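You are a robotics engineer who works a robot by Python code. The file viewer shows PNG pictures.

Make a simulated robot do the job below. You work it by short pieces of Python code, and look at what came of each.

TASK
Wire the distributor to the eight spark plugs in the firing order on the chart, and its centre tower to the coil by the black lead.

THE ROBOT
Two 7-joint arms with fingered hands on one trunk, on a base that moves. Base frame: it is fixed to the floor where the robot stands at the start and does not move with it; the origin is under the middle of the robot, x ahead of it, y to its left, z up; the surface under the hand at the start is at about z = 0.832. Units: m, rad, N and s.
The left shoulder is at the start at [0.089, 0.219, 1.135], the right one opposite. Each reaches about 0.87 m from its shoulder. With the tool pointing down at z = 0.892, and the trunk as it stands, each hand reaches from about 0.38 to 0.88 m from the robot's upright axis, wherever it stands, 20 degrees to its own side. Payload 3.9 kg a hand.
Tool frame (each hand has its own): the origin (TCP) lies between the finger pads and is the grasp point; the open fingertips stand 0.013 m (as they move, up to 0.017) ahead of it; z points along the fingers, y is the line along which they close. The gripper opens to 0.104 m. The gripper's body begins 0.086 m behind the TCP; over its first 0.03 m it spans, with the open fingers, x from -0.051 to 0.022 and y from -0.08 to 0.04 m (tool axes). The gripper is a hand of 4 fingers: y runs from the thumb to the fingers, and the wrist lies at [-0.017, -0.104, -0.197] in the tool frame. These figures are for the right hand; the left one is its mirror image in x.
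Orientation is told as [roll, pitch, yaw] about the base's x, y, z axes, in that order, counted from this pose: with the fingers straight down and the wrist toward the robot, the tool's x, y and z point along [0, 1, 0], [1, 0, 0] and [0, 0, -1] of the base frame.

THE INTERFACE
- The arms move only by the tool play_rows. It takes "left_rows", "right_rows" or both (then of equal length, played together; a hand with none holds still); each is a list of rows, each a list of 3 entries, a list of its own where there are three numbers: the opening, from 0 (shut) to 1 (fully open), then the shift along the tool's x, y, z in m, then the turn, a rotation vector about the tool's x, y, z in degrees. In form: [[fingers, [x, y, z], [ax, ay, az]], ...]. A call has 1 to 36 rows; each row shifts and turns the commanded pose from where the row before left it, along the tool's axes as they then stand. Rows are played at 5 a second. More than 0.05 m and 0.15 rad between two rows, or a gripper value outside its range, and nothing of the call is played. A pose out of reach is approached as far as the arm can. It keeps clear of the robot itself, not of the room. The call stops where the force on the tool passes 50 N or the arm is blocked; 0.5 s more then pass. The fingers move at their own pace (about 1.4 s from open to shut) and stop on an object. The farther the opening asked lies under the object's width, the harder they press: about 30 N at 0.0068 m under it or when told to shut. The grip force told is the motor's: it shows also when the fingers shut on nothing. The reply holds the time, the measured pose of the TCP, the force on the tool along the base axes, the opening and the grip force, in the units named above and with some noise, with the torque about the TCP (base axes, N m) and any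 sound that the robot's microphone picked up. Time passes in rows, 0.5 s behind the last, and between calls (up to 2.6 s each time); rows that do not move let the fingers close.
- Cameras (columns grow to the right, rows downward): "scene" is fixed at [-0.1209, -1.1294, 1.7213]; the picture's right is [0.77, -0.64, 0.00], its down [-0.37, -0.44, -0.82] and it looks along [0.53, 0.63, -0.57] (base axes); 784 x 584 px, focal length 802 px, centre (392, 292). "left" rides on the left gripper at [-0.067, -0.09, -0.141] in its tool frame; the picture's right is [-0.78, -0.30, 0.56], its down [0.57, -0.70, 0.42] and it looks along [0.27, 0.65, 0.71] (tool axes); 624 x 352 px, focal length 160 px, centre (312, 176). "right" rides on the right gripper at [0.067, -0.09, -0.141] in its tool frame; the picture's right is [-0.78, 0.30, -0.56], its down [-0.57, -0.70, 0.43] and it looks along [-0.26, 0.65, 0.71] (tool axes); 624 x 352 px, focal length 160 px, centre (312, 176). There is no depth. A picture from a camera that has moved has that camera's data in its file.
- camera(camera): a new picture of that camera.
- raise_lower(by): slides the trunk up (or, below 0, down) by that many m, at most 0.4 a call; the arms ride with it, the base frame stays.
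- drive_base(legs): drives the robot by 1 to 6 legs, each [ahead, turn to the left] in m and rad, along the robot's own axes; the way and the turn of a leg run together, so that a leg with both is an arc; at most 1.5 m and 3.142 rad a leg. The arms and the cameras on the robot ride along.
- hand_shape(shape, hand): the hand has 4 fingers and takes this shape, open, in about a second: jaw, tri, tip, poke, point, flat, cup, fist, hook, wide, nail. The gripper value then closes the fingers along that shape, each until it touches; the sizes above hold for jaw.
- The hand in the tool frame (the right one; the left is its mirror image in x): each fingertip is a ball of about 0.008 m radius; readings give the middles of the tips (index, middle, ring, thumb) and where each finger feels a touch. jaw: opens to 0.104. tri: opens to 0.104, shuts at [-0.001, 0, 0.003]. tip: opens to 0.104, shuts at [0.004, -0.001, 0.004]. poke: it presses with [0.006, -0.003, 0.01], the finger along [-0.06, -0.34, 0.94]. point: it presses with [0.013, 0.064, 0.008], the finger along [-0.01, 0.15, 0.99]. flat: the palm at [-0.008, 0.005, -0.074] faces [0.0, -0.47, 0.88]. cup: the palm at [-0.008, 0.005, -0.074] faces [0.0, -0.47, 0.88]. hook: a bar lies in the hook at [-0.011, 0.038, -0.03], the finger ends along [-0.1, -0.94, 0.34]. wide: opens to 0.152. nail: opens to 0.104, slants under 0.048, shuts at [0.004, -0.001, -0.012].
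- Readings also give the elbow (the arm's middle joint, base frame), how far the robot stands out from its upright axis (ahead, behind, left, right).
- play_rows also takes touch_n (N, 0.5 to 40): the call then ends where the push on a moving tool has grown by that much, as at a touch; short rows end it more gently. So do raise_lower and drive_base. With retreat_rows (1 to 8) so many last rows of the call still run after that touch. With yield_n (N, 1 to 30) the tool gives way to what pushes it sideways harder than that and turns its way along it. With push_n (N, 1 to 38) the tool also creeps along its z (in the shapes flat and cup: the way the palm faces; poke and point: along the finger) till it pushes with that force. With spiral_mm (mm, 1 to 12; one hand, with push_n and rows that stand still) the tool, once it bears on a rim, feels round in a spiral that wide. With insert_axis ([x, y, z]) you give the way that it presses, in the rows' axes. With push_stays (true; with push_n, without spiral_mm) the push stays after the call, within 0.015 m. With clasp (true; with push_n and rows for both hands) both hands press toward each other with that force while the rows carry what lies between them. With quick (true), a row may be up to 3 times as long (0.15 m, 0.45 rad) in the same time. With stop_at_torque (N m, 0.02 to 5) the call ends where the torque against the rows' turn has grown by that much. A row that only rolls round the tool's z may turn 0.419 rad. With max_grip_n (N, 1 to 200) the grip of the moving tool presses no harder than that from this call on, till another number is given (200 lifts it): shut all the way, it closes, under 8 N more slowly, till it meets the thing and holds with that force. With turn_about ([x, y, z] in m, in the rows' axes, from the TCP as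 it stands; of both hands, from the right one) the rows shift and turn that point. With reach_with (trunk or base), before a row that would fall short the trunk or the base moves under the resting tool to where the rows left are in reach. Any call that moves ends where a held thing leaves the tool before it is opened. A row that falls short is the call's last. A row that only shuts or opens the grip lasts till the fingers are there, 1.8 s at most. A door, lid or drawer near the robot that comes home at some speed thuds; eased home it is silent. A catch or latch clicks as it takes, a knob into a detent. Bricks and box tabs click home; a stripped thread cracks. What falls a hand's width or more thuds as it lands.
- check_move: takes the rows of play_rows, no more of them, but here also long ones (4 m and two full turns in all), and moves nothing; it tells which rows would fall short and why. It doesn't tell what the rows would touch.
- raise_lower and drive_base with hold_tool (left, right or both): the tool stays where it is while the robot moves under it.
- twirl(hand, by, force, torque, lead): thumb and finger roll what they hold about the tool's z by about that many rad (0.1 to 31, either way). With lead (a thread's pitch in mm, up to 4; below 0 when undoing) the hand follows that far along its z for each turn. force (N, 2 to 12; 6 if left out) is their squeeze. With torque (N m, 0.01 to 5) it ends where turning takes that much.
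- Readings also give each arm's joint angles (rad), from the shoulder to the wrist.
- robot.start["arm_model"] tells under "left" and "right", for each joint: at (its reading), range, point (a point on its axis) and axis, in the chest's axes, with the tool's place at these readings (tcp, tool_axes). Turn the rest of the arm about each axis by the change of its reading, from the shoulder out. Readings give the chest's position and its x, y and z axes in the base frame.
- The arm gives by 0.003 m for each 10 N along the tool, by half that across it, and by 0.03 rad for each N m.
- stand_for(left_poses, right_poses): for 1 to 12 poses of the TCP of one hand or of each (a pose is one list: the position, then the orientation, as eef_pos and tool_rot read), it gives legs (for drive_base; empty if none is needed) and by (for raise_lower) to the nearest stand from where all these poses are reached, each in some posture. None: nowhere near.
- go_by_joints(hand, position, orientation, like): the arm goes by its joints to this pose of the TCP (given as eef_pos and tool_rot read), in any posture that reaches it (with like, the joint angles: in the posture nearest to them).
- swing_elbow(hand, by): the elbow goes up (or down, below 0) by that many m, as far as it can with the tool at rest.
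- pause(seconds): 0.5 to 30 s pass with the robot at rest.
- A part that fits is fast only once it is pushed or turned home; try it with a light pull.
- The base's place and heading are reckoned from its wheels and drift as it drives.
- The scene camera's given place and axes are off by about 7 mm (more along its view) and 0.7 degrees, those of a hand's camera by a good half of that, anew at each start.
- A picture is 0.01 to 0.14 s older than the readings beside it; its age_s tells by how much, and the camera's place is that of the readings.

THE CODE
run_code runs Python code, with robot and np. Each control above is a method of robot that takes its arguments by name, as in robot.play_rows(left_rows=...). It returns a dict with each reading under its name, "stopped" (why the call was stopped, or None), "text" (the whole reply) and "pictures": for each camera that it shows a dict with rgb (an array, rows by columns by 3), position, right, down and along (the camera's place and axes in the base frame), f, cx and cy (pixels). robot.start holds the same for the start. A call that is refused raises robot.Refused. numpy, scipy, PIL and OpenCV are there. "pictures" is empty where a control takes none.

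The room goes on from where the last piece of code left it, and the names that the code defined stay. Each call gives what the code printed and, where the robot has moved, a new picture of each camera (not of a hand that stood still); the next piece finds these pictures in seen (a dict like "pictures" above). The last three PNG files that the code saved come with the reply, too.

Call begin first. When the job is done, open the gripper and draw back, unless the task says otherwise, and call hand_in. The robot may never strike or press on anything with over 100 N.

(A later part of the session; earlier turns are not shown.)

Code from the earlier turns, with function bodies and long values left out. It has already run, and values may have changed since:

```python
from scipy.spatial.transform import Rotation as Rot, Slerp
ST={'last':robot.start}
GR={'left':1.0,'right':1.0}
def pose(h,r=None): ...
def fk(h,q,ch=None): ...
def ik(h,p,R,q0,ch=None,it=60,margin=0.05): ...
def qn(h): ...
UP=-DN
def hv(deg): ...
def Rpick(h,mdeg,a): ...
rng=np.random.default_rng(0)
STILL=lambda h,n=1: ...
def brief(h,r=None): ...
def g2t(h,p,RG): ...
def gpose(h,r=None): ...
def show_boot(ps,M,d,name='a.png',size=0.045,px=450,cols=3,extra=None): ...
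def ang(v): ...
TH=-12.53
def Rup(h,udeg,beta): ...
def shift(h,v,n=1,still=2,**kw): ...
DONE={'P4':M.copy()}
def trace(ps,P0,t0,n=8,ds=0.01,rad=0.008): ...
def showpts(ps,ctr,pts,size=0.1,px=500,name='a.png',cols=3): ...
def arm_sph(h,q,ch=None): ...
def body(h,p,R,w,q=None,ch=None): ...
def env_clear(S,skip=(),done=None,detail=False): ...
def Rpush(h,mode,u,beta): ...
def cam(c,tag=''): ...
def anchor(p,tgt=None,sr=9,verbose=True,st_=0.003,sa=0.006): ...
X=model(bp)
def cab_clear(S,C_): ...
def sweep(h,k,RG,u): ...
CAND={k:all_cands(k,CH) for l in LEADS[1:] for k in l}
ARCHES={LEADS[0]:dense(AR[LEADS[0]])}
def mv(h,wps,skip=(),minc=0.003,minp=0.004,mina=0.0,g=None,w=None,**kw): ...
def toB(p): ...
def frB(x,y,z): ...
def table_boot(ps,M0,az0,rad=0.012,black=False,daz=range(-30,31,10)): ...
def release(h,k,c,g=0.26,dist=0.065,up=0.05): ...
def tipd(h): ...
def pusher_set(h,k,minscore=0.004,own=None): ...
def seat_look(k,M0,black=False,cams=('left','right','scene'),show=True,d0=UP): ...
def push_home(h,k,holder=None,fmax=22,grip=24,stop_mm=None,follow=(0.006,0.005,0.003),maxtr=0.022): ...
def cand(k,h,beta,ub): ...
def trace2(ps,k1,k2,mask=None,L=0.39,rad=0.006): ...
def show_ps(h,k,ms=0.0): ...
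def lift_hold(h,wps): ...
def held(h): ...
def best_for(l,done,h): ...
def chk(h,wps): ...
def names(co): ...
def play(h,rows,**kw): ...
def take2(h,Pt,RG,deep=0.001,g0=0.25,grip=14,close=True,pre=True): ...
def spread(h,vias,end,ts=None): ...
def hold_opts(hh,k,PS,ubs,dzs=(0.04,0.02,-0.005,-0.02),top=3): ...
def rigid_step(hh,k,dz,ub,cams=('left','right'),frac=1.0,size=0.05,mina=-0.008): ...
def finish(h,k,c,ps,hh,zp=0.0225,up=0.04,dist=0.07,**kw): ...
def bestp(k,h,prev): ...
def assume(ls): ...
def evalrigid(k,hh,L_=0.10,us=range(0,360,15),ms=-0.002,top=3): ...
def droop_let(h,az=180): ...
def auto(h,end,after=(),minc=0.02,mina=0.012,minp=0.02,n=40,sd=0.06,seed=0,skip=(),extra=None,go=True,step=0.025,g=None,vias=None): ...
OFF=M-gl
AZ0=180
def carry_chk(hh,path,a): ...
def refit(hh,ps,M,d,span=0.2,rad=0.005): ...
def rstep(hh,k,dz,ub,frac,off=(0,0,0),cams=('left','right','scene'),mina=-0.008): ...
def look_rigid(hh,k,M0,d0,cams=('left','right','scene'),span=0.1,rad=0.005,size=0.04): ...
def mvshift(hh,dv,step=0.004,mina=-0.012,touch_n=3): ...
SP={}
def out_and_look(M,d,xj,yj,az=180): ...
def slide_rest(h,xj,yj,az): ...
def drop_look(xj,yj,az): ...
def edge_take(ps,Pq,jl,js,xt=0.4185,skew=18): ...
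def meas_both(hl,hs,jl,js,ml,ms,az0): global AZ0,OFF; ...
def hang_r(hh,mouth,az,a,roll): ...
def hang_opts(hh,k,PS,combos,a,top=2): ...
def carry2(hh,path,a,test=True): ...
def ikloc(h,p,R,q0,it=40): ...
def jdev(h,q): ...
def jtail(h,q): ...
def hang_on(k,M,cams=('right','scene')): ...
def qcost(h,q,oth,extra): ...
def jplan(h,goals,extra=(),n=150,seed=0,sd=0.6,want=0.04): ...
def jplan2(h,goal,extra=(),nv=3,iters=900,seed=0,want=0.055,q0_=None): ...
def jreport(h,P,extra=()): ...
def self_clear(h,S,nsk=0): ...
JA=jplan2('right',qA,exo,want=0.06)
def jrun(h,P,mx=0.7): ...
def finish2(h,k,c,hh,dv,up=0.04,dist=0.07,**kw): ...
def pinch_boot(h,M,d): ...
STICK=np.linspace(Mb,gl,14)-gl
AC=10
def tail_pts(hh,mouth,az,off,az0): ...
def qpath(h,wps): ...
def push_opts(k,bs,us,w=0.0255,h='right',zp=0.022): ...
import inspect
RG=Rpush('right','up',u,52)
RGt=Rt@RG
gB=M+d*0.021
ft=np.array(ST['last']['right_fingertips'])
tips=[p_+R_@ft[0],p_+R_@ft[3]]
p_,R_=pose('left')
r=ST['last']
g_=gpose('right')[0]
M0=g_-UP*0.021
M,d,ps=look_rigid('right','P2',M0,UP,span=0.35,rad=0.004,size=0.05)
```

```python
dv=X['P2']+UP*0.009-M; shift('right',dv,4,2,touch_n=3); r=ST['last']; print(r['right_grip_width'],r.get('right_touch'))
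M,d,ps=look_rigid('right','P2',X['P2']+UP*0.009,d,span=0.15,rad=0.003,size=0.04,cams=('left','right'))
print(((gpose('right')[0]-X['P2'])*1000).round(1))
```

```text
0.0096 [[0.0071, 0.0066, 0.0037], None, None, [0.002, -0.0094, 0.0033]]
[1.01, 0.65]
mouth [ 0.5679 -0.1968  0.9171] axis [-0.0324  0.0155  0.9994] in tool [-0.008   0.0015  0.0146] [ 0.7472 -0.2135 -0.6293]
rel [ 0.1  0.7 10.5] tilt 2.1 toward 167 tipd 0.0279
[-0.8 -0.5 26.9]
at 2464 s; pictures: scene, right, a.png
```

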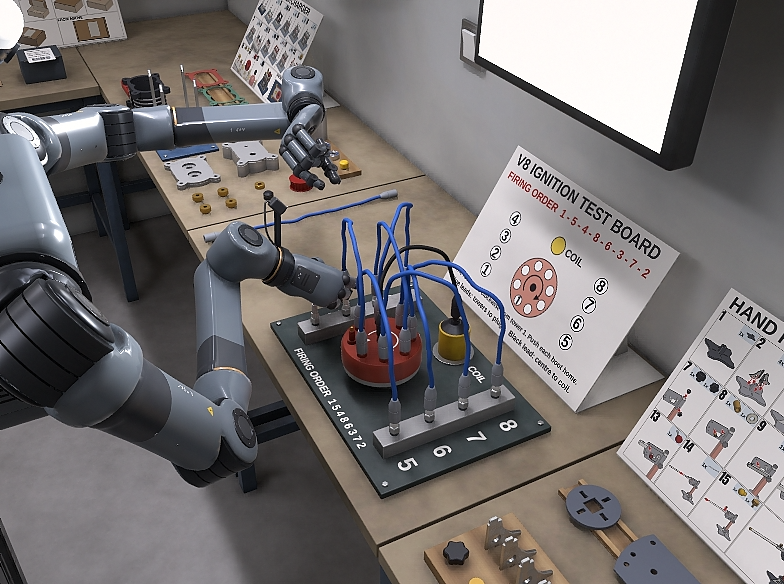

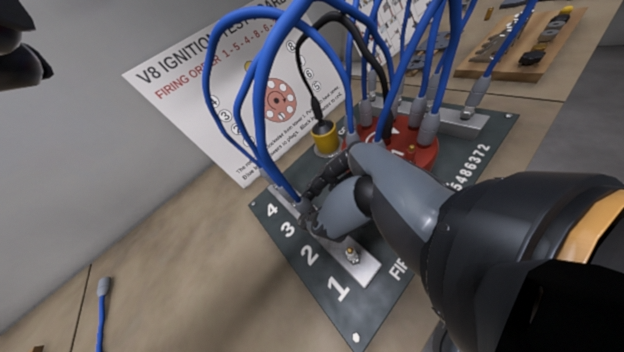

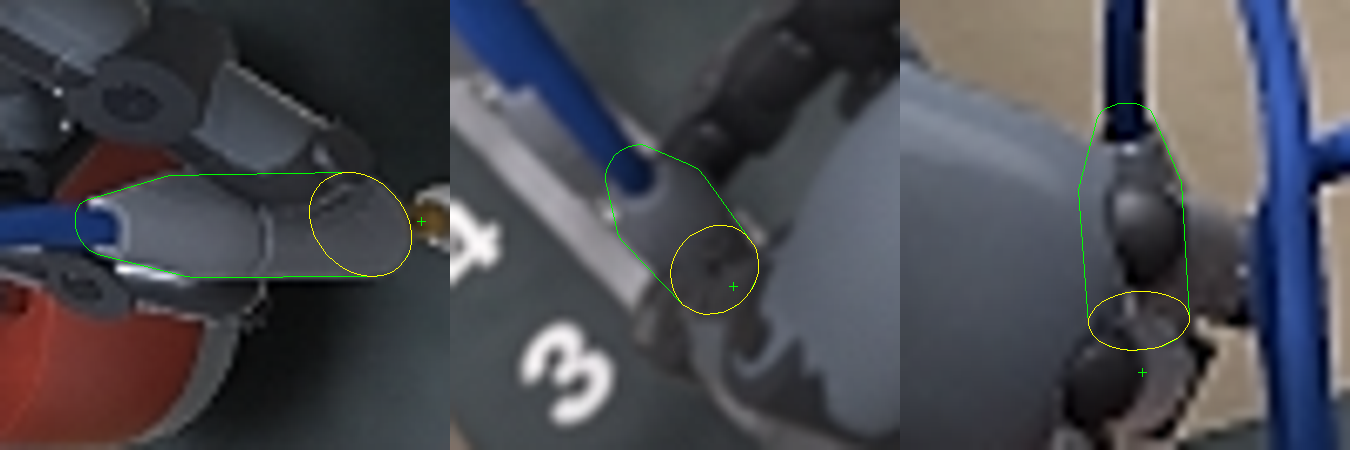

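```python
r=shift('right',[0.0003,0,-0.011],6,3,touch_n=3); print(r['stopped'],r.get('right_mean force'),r['right_grip_width'],((gpose('right')[0]-X['P2'])*1000).round(1))
sn=push_home('right','P2',None,maxtr=0.024); print(((gpose('right')[0]-X['P2'])*1000).round(1))
ps=[anchor(cam(n),X['P2'],verbose=False) for n in ('left','right','scene')]
show_boot(ps,X['P2']-UP*0.019,UP,extra=[X['P2']],size=0.05)
```

```text
None [0.2, 0.05, -0.06] 0.0096 [-0.6  0.8 15.1]
closed 0.0089 [[0.0065, 0.0075, 0.0032], None, None, [-0.0012, -0.0083, 0.0025]] [-0.31, 1.05, 0.28]
3.2mm/1N(-1,2)w8.8, 6.4mm/2N(-0,2)w8.8, 6.0mm/5N(0,0)w8.9, 9.0mm/4N(0,1)w8.3, 10.7mm/5N(-0,-1)w8.4, 10.5mm/7N(1,-1)w8.3, 10.8mm/8N(1,-2)w8.3, 11.0mm/11N(1,0)w8.3, 11.4mm/12N(1,-1)w8.6, 11.4mm/13N(0,-1)w8.6, 11.9mm/15N(2,-1)w8.6, 15.3mm/12N(0,-0)w8.6 snap, 17.7mm/12N(0,-0)w8.6, 18.2mm/15N(0,-0)w8.9, 18.6mm/17N(-0,-1)w8.9
F [-0.01 -0.9  17.21] drift [  1.2   0.  -18.6] touch [[0.0062, 0.0065, 0.0038], None, None, [0.0012, -0.0092, 0.003]]
snap True unloaded [-1.79  1.6   0.84]
[-0.3 -1.2 -0.3]
at 2487 s; pictures: scene, right, a.png
```

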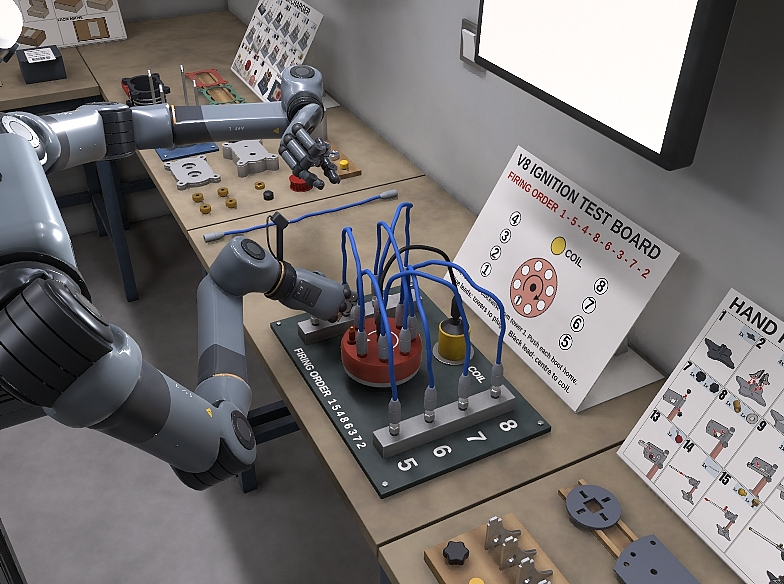

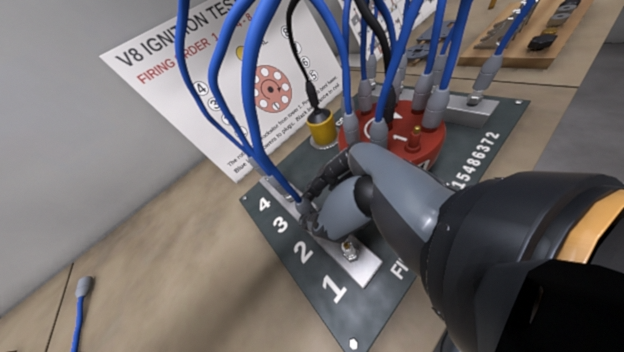

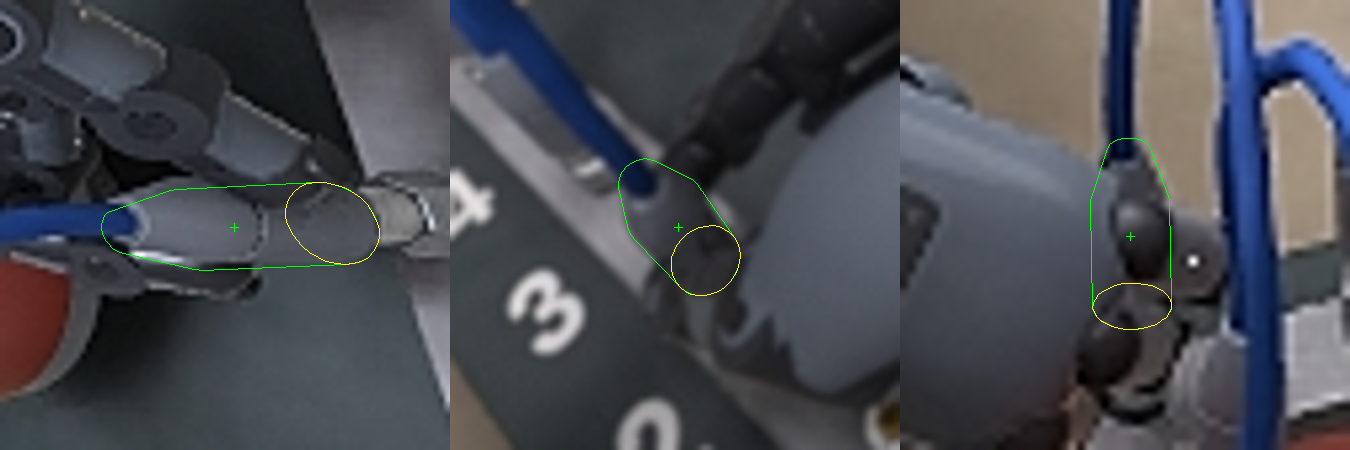

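```python
c=cand('P2','right',52,220)
release('right','P2',c,dist=0.075,up=0.05); DONE['P2']=X['P2']-UP*0.019
M,d,ps=seat_look('P2',X['P2']-UP*0.018)
print(ARCHES.keys())
C8=trace2(ps,'T8','P2'); print(np.array([toB(b) for b in C8[::3]]).round(3))
showpts(ps,C8.mean(0),list(C8),0.16,name='b.png')
```

```text
mouth rel [ -1.2  -0.2 -19. ] top rel [-2.3 -0.2 22.9] [1.14, 0.78, 0.71] ['left', 'right', 'scene']
dict_keys([('T3', 'P4'), ('T4', 'P8'), ('C', 'K'), ('T5', 'P6'), ('T6', 'P3'), ('T7', 'P7'), ('T2', 'P5')])
T8 P2 gap 0.0904 n 31 min score 0.84 0.81
[[ 0.549 -0.241  0.96 ]
 [ 0.549 -0.24   0.99 ]
 [ 0.549 -0.238  1.019]
 [ 0.549 -0.235  1.049]
 [ 0.574 -0.146  1.083]
 [ 0.584 -0.123  1.067]
 [ 0.588 -0.098  1.052]
 [ 0.592 -0.083  1.027]
 [ 0.596 -0.073  0.999]
 [ 0.597 -0.073  0.97 ]
 [ 0.596 -0.072  0.94 ]]
at 2493 s; pictures: scene, right, a.png, b.png
```

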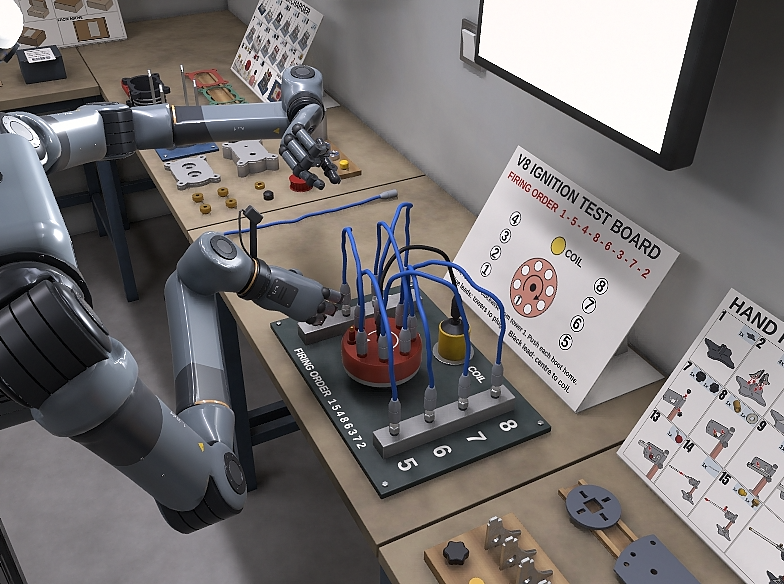

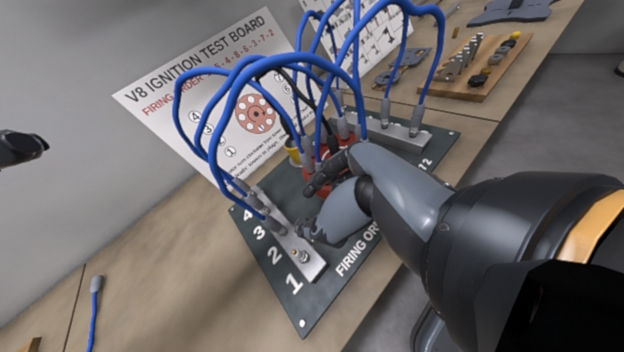

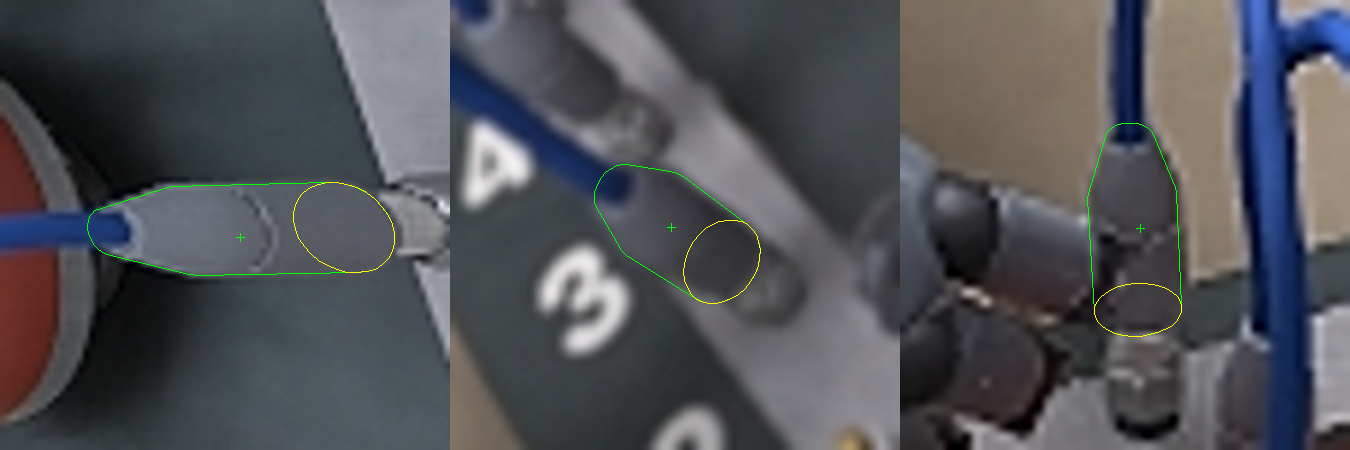

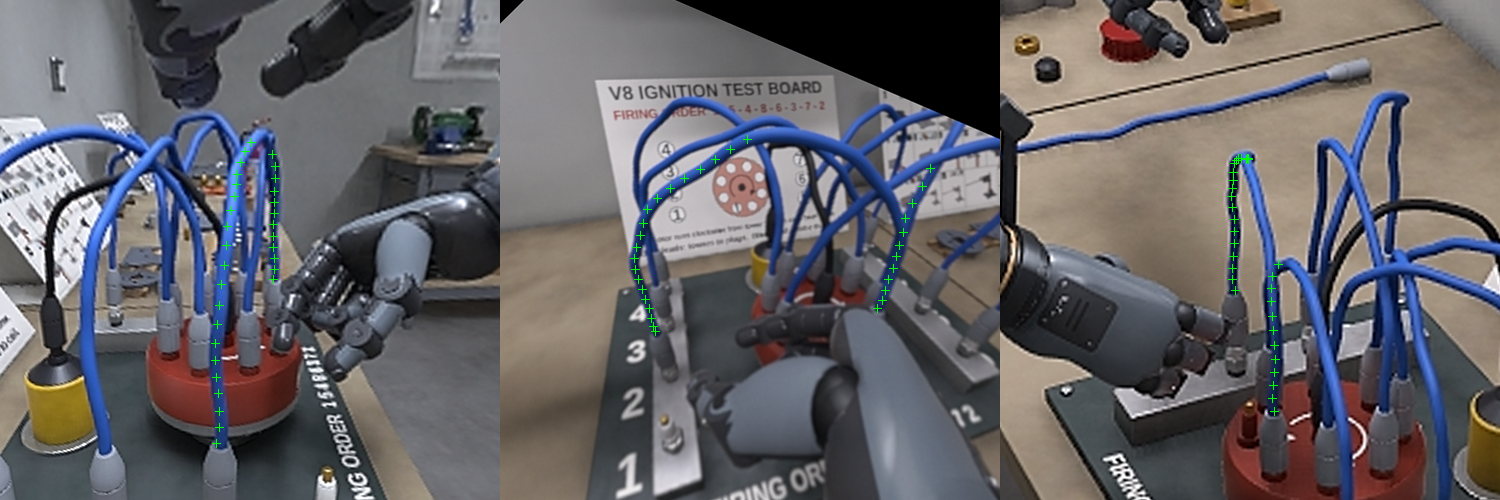

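```python
A,sa=trace(ps,X['P2']+UP*0.0235,UP,n=36,rad=0.005); print(np.array([toB(b) for b in A[14:]]).round(3)); print(sa)
showpts(ps,C8.mean(0),list(A),0.16,name='b.png')
print(np.array([toB(b) for b in ARCHES[('T2','P5')][::2]]).round(3))
```

```text
[[ 0.586 -0.105  1.058]
 [ 0.585 -0.114  1.063]
 [ 0.584 -0.122  1.067]
 [ 0.582 -0.131  1.072]
 [ 0.579 -0.138  1.078]
 [ 0.575 -0.146  1.083]
 [ 0.57  -0.154  1.086]
 [ 0.566 -0.163  1.088]
 [ 0.564 -0.173  1.087]
 [ 0.562 -0.182  1.083]
 [ 0.56  -0.191  1.081]
 [ 0.558 -0.2    1.077]
 [ 0.558 -0.208  1.07 ]
 [ 0.557 -0.214  1.063]
 [ 0.556 -0.221  1.056]
 [ 0.554 -0.226  1.048]
 [ 0.551 -0.232  1.04 ]
 [ 0.549 -0.237  1.032]
 [ 0.549 -0.24   1.022]
 [ 0.549 -0.241  1.012]
 [ 0.549 -0.242  1.003]
 [ 0.549 -0.242  0.993]
 [ 0.549 -0.242  0.983]]
[0.84, 0.82, 0.81, 0.86, 0.9, 0.83, 0.86, 0.86, 0.84, 0.88, 0.9, 0.93, 0.85, 0.89, 0.91, 0.93, 0.94, 0.93, 0.95, 0.93, 0.88, 0.74, 0.79, 0.91, 0.89, 0.74, 0.86, 0.96, 0.9, 0.95, 0.92, 0.84, 0.86, 0.81, 0.88, 0.92]
[[ 0.575 -0.178  0.96 ]
 [ 0.575 -0.18   0.97 ]
 [ 0.574 -0.182  0.979]
 [ 0.572 -0.184  0.989]
 [ 0.569 -0.187  0.998]
 [ 0.567 -0.191  1.007]
 [ 0.565 -0.192  1.017]
 [ 0.564 -0.196  1.026]
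 [ 0.562 -0.202  1.034]
 [ 0.561 -0.209  1.041]
 [ 0.559 -0.216  1.047]
 [ 0.557 -0.224  1.053]
 [ 0.556 -0.231  1.06 ]
 [ 0.554 -0.24   1.065]
 [ 0.552 -0.248  1.069]
 [ 0.55  -0.257  1.073]
 [ 0.548 -0.267  1.075]
 [ 0.545 -0.276  1.077]
 [ 0.543 -0.286  1.078]
 [ 0.541 -0.299  1.073]
 [ 0.54  -0.307  1.068]
 [ 0.539 -0.315  1.062]
 [ 0.537 -0.324  1.058]
 [ 0.535 -0.334  1.056]
 [ 0.533 -0.343  1.054]
 [ 0.532 -0.352  1.05 ]
 [ 0.53  -0.36   1.044]
 [ 0.529 -0.366  1.037]
 [ 0.528 -0.37   1.027]
 [ 0.528 -0.372  1.018]
 [ 0.528 -0.374  1.008]
 [ 0.529 -0.374  0.998]
 [ 0.53  -0.372  0.988]
 [ 0.531 -0.373  0.979]
 [ 0.532 -0.374  0.969]
 [ 0.534 -0.374  0.959]
 [ 0.535 -0.374  0.95 ]
 [ 0.536 -0.373  0.94 ]
 [ 0.538 -0.373  0.93 ]]
at 2493 s; pictures: b.png
```

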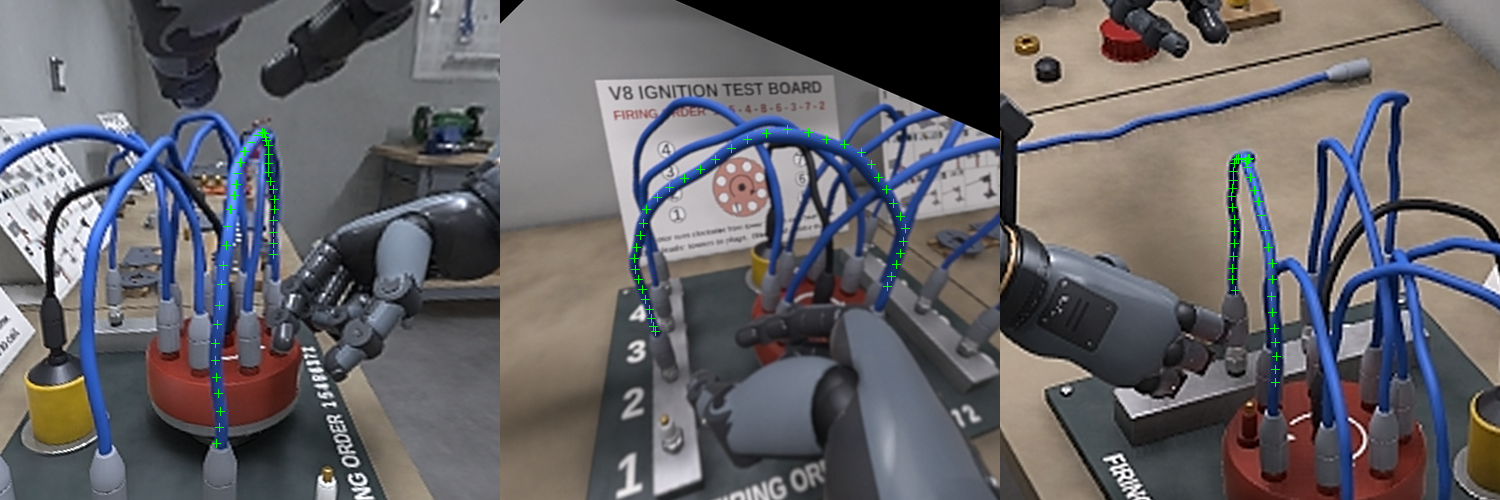

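```python
ARCHES[('T8','P2')]=np.vstack([A,X['T8']+UP*0.035,X['T8']+UP*0.0235])[::-1]
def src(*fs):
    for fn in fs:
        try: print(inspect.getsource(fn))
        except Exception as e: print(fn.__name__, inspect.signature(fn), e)
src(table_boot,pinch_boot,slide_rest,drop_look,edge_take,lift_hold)
print(SP['G'])
```

```text
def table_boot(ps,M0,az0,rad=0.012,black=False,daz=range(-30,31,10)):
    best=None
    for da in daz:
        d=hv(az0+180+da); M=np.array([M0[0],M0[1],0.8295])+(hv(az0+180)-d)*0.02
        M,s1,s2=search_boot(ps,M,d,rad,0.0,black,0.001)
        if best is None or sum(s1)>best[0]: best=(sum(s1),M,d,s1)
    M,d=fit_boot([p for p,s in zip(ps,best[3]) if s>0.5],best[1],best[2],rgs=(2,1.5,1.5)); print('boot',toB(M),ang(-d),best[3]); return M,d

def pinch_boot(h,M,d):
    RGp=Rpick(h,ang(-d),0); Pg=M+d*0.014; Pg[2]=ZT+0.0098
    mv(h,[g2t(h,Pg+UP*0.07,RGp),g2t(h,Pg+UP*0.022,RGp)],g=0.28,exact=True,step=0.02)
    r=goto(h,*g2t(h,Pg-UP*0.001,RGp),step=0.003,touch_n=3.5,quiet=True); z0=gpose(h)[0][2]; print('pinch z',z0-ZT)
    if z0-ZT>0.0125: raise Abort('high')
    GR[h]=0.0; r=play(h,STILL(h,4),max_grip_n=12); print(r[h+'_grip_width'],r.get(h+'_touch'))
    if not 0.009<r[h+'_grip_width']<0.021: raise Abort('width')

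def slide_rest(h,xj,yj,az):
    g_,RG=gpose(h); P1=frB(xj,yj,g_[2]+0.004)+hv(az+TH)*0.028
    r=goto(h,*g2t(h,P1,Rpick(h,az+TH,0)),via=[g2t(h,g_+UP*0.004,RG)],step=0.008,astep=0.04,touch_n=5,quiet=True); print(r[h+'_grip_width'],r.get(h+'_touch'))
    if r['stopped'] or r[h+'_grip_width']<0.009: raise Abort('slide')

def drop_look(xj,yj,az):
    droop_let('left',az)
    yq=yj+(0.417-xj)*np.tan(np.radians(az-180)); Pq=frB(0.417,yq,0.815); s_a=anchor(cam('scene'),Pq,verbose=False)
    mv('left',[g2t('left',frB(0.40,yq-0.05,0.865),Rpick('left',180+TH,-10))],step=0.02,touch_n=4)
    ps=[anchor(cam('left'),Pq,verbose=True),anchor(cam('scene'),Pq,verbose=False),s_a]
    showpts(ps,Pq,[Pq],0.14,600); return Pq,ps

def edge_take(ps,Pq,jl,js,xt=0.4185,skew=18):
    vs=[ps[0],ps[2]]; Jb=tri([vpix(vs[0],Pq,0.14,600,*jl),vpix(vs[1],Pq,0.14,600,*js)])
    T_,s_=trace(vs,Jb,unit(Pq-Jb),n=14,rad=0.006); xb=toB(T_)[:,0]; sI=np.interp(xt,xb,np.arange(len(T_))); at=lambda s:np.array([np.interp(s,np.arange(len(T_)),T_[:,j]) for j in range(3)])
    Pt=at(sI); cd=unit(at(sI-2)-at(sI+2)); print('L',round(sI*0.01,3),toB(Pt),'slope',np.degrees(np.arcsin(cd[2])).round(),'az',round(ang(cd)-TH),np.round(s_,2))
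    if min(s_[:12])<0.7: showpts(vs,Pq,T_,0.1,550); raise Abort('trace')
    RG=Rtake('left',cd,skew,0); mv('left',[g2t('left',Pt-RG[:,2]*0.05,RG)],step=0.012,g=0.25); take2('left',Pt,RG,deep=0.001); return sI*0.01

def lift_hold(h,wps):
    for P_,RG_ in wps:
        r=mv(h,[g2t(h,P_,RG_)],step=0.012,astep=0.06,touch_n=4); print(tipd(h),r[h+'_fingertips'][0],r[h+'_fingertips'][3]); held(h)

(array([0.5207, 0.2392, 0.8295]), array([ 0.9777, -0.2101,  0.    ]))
at 2493 s; pictures: none, as the robot has not moved
```

```python
print(DONE.keys())
tp=np.linspace(X['T1']+UP*0.04,X['T1']+UP*0.12+hv(175+TH)*0.005,9); stick=np.array([[0,0,3.],[0,0,3.1]])
for w in (0.0255,0.018):
    print('w',w); push_opts('T1',(35,42,52,62,72),(145,155,165,175),w=w)
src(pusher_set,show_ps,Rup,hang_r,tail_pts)
```

```text
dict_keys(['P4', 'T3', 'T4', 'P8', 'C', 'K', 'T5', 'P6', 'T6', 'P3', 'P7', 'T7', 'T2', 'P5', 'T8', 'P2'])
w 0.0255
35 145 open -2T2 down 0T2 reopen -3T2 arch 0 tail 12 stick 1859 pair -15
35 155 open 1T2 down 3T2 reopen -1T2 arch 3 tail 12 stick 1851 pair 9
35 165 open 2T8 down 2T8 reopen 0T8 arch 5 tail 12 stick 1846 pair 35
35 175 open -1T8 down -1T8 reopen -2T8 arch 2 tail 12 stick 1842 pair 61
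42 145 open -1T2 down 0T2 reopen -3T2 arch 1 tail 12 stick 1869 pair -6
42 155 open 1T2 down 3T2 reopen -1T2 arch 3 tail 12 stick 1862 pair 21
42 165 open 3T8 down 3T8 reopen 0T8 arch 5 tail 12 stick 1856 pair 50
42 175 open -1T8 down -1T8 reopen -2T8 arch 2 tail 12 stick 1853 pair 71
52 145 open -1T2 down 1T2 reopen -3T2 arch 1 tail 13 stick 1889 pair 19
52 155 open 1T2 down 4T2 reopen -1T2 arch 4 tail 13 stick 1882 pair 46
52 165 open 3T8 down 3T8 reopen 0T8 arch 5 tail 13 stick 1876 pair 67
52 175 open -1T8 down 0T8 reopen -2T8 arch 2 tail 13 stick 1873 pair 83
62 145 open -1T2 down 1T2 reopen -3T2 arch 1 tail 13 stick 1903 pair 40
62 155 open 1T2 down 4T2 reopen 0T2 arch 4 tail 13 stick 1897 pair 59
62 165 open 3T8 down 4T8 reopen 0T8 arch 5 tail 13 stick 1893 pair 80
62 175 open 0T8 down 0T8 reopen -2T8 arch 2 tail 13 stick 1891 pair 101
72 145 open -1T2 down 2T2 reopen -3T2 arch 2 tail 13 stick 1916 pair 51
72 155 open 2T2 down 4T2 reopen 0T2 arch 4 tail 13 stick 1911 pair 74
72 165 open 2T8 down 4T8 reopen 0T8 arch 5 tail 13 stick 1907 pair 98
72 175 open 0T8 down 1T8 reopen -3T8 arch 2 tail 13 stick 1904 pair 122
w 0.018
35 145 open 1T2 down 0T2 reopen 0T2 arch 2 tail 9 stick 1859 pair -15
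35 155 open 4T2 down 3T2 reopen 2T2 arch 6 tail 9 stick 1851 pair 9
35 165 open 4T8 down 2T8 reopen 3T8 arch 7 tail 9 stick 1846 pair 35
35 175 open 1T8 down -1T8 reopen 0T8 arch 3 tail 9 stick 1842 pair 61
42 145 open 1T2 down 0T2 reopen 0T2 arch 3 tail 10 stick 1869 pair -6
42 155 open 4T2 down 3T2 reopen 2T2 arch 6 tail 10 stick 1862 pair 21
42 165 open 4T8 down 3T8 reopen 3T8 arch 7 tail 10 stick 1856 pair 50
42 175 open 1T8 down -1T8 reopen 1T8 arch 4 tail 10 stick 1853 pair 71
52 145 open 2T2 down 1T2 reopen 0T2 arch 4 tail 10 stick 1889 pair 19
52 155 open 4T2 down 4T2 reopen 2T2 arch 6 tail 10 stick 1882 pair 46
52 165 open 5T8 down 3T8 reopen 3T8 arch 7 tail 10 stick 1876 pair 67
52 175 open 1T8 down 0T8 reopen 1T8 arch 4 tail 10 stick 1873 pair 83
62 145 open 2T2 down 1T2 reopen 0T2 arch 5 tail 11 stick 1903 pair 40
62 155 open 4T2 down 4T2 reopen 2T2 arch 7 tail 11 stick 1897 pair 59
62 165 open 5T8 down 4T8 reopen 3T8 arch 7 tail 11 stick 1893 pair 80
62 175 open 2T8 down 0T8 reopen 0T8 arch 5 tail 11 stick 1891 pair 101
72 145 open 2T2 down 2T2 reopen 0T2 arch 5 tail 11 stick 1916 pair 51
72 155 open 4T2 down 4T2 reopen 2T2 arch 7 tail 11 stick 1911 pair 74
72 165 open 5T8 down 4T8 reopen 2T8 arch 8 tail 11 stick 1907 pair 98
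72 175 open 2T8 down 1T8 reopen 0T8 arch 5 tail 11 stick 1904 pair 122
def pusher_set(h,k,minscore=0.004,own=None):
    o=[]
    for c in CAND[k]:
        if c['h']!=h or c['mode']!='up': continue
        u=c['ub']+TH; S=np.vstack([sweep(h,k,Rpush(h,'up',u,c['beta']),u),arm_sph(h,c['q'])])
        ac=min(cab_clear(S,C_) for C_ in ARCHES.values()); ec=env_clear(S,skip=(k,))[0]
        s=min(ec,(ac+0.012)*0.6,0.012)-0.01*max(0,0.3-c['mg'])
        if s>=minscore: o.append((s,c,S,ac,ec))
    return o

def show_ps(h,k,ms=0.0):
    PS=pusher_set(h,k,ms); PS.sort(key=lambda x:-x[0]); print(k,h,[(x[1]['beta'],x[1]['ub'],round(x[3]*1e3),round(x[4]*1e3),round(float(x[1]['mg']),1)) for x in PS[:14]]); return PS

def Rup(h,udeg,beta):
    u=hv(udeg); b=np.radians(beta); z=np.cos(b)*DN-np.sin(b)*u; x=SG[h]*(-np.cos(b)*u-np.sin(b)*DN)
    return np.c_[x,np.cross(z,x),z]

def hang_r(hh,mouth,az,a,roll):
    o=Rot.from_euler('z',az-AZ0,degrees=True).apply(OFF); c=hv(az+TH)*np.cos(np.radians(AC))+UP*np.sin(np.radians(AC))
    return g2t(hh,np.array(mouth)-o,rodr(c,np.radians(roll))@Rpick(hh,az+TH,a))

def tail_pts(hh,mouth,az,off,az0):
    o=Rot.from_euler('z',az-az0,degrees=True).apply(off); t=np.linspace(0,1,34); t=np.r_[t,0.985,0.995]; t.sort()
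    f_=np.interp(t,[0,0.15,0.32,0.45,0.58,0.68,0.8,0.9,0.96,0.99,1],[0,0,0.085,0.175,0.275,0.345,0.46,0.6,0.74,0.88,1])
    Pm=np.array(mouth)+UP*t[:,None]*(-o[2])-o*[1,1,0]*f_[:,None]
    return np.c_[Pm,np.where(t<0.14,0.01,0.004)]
at 2493 s; pictures: none, as the robot has not moved
```

```python
print(qn('right').round(2)); print(rng if not callable(rng) else '')
for beta in (35,42,52,62,72):
    RGx=Rpush('right','up',160+TH,beta); q=qn('right'); p_,R_=pose('right'); p1,R1=g2t('right',X['T1']+UP*0.02,RGx); rv=Rot.from_matrix(R_.T@R1).as_rotvec()
    for t in np.linspace(0,1,10)[1:]:
        q,e,mg,_=ik('right',p_+(p1-p_)*t,R_@Rot.from_rotvec(rv*t).as_matrix(),q,it=30)
    print(beta,round(e,4),round(mg,2),q.round(2), chk('right',[g2t('right',X['T1']+UP*0.045+hv(160+TH)*0.06,RGx),(p1,R1)]).split('\n')[0][:250])
print([(c['beta'],c['ub'],round(float(c['mg']),2),np.round(c['q'],1).tolist()) for c in CAND['T1'] if c['h']=='right' and c['mode']=='up' and 150<=c['ub']<=170])
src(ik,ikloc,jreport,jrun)
```

```text
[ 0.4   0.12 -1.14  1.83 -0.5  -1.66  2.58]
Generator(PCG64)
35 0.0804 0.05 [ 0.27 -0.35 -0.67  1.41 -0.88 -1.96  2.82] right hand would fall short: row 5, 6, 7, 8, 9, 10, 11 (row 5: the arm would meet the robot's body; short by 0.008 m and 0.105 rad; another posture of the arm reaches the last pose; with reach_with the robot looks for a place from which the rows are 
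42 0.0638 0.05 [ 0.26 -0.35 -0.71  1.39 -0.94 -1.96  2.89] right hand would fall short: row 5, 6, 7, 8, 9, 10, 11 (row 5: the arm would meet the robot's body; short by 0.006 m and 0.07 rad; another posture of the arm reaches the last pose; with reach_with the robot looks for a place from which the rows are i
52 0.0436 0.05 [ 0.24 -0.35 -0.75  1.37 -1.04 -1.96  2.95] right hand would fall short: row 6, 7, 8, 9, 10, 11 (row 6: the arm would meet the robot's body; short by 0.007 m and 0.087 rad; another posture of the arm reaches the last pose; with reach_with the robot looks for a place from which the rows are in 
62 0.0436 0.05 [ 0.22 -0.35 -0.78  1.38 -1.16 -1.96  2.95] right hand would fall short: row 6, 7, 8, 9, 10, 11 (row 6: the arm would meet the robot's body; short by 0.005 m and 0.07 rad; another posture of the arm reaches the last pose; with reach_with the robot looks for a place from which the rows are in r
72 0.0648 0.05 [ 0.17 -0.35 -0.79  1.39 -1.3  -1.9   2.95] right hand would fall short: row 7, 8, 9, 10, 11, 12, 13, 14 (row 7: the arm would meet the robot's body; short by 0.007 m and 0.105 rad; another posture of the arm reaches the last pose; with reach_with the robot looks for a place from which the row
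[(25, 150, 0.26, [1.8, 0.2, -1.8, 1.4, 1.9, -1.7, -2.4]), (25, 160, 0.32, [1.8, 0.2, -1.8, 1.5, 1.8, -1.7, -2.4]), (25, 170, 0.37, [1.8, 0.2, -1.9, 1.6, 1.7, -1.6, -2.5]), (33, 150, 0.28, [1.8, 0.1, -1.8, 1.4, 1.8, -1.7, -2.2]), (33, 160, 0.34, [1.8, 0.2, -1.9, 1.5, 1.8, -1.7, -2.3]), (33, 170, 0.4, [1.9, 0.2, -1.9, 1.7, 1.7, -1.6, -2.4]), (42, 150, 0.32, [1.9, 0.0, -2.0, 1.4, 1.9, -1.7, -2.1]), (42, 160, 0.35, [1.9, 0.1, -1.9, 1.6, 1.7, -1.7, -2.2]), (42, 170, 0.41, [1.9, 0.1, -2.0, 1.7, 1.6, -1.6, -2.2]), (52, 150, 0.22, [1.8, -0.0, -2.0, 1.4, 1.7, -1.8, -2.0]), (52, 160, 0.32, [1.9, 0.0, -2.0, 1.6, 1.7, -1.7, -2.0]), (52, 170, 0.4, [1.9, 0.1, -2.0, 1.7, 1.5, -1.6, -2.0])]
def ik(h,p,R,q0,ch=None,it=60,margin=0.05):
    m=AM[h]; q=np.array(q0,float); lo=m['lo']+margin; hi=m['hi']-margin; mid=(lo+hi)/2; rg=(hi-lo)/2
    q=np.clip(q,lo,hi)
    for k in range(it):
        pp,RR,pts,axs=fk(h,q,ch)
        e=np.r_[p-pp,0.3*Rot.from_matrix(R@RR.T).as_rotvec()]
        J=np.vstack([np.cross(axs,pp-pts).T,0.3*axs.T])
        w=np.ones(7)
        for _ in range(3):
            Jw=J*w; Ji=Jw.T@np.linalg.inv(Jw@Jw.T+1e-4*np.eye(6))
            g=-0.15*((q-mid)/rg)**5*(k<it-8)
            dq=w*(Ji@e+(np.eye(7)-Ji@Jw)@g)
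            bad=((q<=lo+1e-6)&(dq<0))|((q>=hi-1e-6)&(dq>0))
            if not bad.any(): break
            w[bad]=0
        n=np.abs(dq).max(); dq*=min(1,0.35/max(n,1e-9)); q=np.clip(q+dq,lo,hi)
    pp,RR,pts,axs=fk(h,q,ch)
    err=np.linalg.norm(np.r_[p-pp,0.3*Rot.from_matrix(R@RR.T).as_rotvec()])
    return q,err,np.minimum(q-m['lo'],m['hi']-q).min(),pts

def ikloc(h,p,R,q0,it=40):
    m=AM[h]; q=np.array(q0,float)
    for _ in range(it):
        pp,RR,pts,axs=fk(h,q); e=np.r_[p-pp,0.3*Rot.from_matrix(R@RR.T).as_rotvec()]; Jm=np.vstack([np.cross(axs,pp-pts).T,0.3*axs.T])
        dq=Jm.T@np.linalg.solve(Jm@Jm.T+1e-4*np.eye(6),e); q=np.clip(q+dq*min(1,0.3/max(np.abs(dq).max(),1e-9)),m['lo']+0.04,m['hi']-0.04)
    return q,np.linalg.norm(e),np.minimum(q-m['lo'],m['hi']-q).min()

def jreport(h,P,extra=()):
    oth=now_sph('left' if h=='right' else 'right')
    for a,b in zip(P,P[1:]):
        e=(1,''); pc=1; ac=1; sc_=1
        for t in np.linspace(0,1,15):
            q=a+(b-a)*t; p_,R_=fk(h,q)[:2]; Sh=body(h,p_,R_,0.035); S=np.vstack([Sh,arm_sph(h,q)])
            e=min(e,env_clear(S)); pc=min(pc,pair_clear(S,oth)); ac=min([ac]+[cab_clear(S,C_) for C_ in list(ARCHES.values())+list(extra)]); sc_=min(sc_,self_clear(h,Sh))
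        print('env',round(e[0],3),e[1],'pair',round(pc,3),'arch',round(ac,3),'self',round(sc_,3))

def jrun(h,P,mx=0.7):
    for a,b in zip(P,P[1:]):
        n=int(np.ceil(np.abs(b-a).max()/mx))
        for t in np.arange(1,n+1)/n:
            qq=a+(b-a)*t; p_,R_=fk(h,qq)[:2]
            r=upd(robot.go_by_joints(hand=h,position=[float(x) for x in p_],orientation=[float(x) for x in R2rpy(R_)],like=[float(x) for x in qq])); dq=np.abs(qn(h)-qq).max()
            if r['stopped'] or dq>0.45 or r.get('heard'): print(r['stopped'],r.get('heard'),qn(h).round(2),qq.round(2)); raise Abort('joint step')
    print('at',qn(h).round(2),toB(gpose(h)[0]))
at 2493 s; pictures: scene
```

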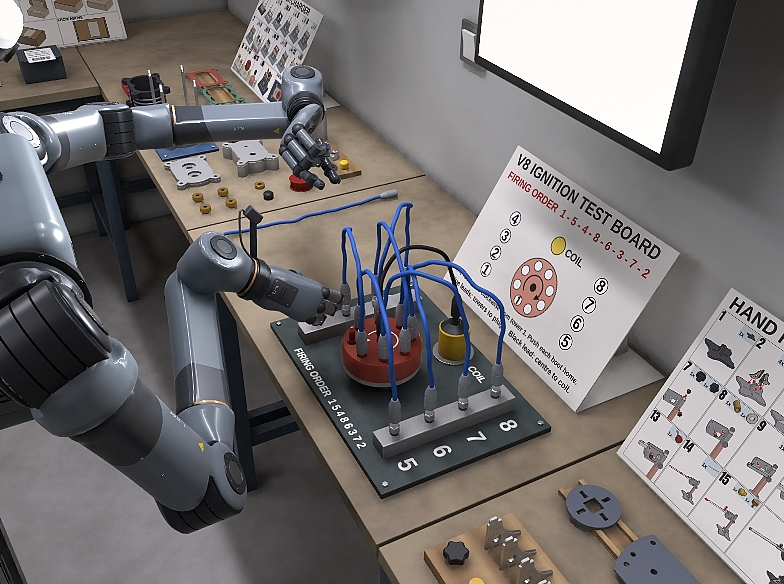

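```python
print([(c['beta'],c['ub'],round(float(c['mg']),2),np.round(c['q'],1).tolist()) for c in CAND['P1'] if c['h']=='right' and c['mode']=='up' and c['beta'] in (42,52) and 130<=c['ub']<=230])
print(type(JA),len(JA))
try:
    for x in JA: print(np.round(x,2) if not isinstance(x,(float,int)) else x)
except Exception as e: print(e)
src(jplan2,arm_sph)
q=cand('T1','right',52,160)['q']; print([toB(p).round(3).tolist() for p in fk('right',q)[2]])
```

```text
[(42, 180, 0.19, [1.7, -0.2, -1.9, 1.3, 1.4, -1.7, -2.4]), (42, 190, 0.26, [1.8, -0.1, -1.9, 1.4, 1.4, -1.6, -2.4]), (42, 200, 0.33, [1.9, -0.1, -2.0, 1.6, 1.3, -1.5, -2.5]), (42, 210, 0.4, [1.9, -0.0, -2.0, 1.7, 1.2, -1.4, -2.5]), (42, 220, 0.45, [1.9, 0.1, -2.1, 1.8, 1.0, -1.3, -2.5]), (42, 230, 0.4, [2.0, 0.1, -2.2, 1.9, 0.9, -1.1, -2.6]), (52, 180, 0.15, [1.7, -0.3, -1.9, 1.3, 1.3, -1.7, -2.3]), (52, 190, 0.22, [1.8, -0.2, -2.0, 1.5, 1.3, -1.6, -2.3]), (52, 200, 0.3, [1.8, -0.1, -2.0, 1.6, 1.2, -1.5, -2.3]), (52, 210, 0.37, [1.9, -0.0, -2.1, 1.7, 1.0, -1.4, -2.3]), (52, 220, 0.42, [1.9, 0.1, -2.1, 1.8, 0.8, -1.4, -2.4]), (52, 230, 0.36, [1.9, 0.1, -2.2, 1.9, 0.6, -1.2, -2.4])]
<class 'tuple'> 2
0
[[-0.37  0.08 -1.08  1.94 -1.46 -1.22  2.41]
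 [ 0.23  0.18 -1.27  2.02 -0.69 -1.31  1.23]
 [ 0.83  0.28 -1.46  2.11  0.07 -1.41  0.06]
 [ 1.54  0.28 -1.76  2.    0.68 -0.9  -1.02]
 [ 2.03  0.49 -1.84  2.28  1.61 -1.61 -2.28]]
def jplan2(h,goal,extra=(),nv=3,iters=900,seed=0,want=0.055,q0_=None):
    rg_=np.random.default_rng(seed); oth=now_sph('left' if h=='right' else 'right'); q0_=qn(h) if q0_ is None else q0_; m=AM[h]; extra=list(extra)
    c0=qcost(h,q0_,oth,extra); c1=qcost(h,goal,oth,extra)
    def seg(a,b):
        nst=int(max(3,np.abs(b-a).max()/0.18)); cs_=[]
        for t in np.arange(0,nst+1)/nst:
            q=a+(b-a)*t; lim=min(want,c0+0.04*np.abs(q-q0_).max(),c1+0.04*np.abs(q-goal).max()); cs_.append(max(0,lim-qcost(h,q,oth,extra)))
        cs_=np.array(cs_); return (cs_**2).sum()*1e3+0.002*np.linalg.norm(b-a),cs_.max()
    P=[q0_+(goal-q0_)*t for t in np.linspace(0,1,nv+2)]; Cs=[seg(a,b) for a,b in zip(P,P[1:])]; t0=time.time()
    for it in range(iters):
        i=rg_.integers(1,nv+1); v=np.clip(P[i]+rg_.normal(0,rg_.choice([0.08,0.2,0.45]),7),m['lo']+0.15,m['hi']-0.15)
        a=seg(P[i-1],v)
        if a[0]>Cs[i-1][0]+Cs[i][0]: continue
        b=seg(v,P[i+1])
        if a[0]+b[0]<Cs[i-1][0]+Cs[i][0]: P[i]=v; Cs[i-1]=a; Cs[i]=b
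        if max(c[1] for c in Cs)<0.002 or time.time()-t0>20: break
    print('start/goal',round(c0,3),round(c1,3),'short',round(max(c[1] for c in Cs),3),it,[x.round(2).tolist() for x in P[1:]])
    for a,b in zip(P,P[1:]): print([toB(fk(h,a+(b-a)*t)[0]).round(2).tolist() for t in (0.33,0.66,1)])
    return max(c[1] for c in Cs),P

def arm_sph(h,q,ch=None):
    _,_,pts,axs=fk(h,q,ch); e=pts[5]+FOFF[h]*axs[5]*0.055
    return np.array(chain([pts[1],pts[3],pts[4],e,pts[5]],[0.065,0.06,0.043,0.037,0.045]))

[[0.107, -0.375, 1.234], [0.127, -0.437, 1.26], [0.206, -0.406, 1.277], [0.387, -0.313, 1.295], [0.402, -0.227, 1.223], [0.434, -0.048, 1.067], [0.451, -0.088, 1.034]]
at 2493 s; pictures: none, as the robot has not moved
```

```python
print(OFF,toB(OFF+X['T1'])-toB(X['T1']),AZ0,AC,STICK[[0,-1]]); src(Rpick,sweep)
RGx=Rpush('right','up',160+TH,52)
def ps_custom(k,h,betas,ub,w=0.019,q0=None):
    o=[]
    for b in betas:
        u=ub+TH; RG=Rpush(h,'up',u,b); q,e,mg,_=ik(h,*g2t(h,X[k]+UP*0.02,RG),q0)
        S=np.vstack([body(h,*g2t(h,X[k]+hv(u)*r_+UP*z_,RG),w) for r_,z_ in ((0.06,0.045),(0.028,0.03),(0,0.022),(0,0.005))]+[arm_sph(h,q)])
        o.append((0.012,dict(h=h,mode='up',beta=b,ub=ub,q=q,mg=mg),S,min(cab_clear(S,C_) for C_ in ARCHES.values()),env_clear(S,skip=(k,))[0])); print(b,round(e,4),round(mg,2),q.round(2))
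    return o
PS=ps_custom('T1','right',(33,42,52,62,72),160,q0=cand('T1','right',52,160)['q'])
M=frB(0.44,0.10,0.93)
hang_opts('left','T1',PS,[(az,ro) for az in (90,110,130,150,170,190) for ro in (-30,0,30)],32)
```

```text
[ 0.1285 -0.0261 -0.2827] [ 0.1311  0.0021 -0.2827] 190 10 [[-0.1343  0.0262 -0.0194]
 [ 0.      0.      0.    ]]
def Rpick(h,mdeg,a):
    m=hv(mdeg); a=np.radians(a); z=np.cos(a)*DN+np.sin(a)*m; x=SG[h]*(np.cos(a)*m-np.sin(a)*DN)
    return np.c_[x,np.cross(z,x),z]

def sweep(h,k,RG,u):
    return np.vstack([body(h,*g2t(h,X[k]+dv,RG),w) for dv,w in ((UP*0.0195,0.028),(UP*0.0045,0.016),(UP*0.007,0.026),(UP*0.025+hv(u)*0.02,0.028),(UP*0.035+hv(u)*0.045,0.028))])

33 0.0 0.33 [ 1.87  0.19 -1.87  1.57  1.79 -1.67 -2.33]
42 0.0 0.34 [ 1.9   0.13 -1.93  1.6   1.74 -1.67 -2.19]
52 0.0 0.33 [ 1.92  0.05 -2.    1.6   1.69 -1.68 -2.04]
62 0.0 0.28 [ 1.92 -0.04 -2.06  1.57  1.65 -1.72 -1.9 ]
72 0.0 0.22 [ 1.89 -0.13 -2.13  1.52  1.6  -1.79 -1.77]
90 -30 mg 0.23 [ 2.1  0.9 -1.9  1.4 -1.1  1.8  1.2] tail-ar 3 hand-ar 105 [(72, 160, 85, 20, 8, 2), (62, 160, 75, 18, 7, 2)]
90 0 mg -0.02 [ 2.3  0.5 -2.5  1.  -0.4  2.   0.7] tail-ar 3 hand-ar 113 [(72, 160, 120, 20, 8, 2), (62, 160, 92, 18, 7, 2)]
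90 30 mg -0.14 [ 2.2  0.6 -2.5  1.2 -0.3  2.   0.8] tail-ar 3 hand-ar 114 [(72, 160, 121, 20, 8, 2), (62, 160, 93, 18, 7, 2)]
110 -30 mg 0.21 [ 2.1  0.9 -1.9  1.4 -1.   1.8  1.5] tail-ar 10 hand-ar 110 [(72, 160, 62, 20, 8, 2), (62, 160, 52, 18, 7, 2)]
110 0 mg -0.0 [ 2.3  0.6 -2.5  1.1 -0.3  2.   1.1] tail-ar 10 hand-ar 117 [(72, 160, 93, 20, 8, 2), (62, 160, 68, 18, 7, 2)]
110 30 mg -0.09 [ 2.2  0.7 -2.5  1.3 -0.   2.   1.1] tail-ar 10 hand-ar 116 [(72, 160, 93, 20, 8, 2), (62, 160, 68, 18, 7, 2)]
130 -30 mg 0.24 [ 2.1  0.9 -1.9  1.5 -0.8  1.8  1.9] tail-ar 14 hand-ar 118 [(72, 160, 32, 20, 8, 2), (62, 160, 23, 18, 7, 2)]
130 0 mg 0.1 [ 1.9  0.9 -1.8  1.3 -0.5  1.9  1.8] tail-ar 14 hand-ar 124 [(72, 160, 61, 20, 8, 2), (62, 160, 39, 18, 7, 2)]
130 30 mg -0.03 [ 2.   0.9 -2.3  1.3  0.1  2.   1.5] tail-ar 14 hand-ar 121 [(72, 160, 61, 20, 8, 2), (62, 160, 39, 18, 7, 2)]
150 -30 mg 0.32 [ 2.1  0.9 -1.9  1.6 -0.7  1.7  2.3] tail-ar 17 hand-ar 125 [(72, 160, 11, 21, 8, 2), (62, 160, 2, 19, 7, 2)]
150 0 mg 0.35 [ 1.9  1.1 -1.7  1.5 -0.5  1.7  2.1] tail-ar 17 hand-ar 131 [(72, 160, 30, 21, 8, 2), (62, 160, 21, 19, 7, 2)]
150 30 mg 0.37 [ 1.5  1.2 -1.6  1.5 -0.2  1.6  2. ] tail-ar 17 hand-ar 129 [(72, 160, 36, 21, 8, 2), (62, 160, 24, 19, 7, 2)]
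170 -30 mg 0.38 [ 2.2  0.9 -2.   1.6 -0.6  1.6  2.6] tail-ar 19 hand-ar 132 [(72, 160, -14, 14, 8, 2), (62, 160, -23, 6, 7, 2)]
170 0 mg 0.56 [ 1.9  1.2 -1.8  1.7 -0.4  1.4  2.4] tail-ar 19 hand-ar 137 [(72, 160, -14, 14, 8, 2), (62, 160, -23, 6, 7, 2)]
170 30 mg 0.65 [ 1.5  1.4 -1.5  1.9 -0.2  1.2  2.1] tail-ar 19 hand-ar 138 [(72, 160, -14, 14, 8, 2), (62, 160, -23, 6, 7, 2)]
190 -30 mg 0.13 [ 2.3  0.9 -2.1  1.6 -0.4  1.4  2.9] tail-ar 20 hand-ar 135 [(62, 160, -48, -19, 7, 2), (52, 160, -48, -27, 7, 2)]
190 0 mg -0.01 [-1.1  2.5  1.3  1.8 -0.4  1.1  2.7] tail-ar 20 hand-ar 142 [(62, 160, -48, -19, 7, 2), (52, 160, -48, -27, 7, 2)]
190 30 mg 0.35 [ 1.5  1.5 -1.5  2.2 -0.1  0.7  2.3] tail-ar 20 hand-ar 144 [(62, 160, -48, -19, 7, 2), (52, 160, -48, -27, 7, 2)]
at 2493 s; pictures: none, as the robot has not moved
```

```python
Mg,dg=SP['G']; print(toB(Mg),ang(-dg)-TH)
tgt=g2t('left',Mg+dg*0.014+UP*0.09,Rpick('left',ang(-dg),0))
wp=auto('left',tgt,vias=[frB(0.5,0.12,1.07)],g=0.28); brief('left')
ps=[anchor(cam(n),Mg,verbose=True) for n in ('left','scene')]
Mg,dg=table_boot(ps,Mg,ang(-dg),daz=range(-10,11,10)); show_boot(ps,Mg,dg)
print([toB(fk('right',q)[0]).round(3).tolist() for q in JA[1]])
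jreport('right',[qn('right')]+list(JA[1]))
```

```text
[0.4583 0.3439 0.8295] 180.30093035497586
auto 0 (0.0619, 'leftstuff', 0.1039, 0.35, 0.0797, 'T8')
left p=[0.5382, 0.2349, 0.9247] rpy=[  0.    0.1 -88.2] F=[0.22, -0.17, -0.1] w=0.0292 gf=0.1 q=[0.4, 1.5, -0.85, 0.9, -0.69, 1.46, 1.07] {'stops so far': 1}
left no anchor 1
scene no anchor 1
boot [0.4582 0.3426 0.8295] 167.35489638182662 [1.31, 0.76]
[[0.44, -0.189, 0.955], [0.439, -0.076, 0.962], [0.411, -0.055, 0.951], [0.418, 0.015, 0.94], [0.449, -0.24, 1.004]]
env 0.014 T2 pair 0.188 arch 0.016 self 0.043
env 0.076 cap pair 0.158 arch 0.085 self 0.043
env 0.088 P1 pair 0.133 arch 0.12 self 0.089
env 0.09 table pair 0.127 arch 0.113 self 0.099
env 0.075 cap pair 0.146 arch 0.078 self 0.14
at 2512 s; pictures: scene, left, a.png
```

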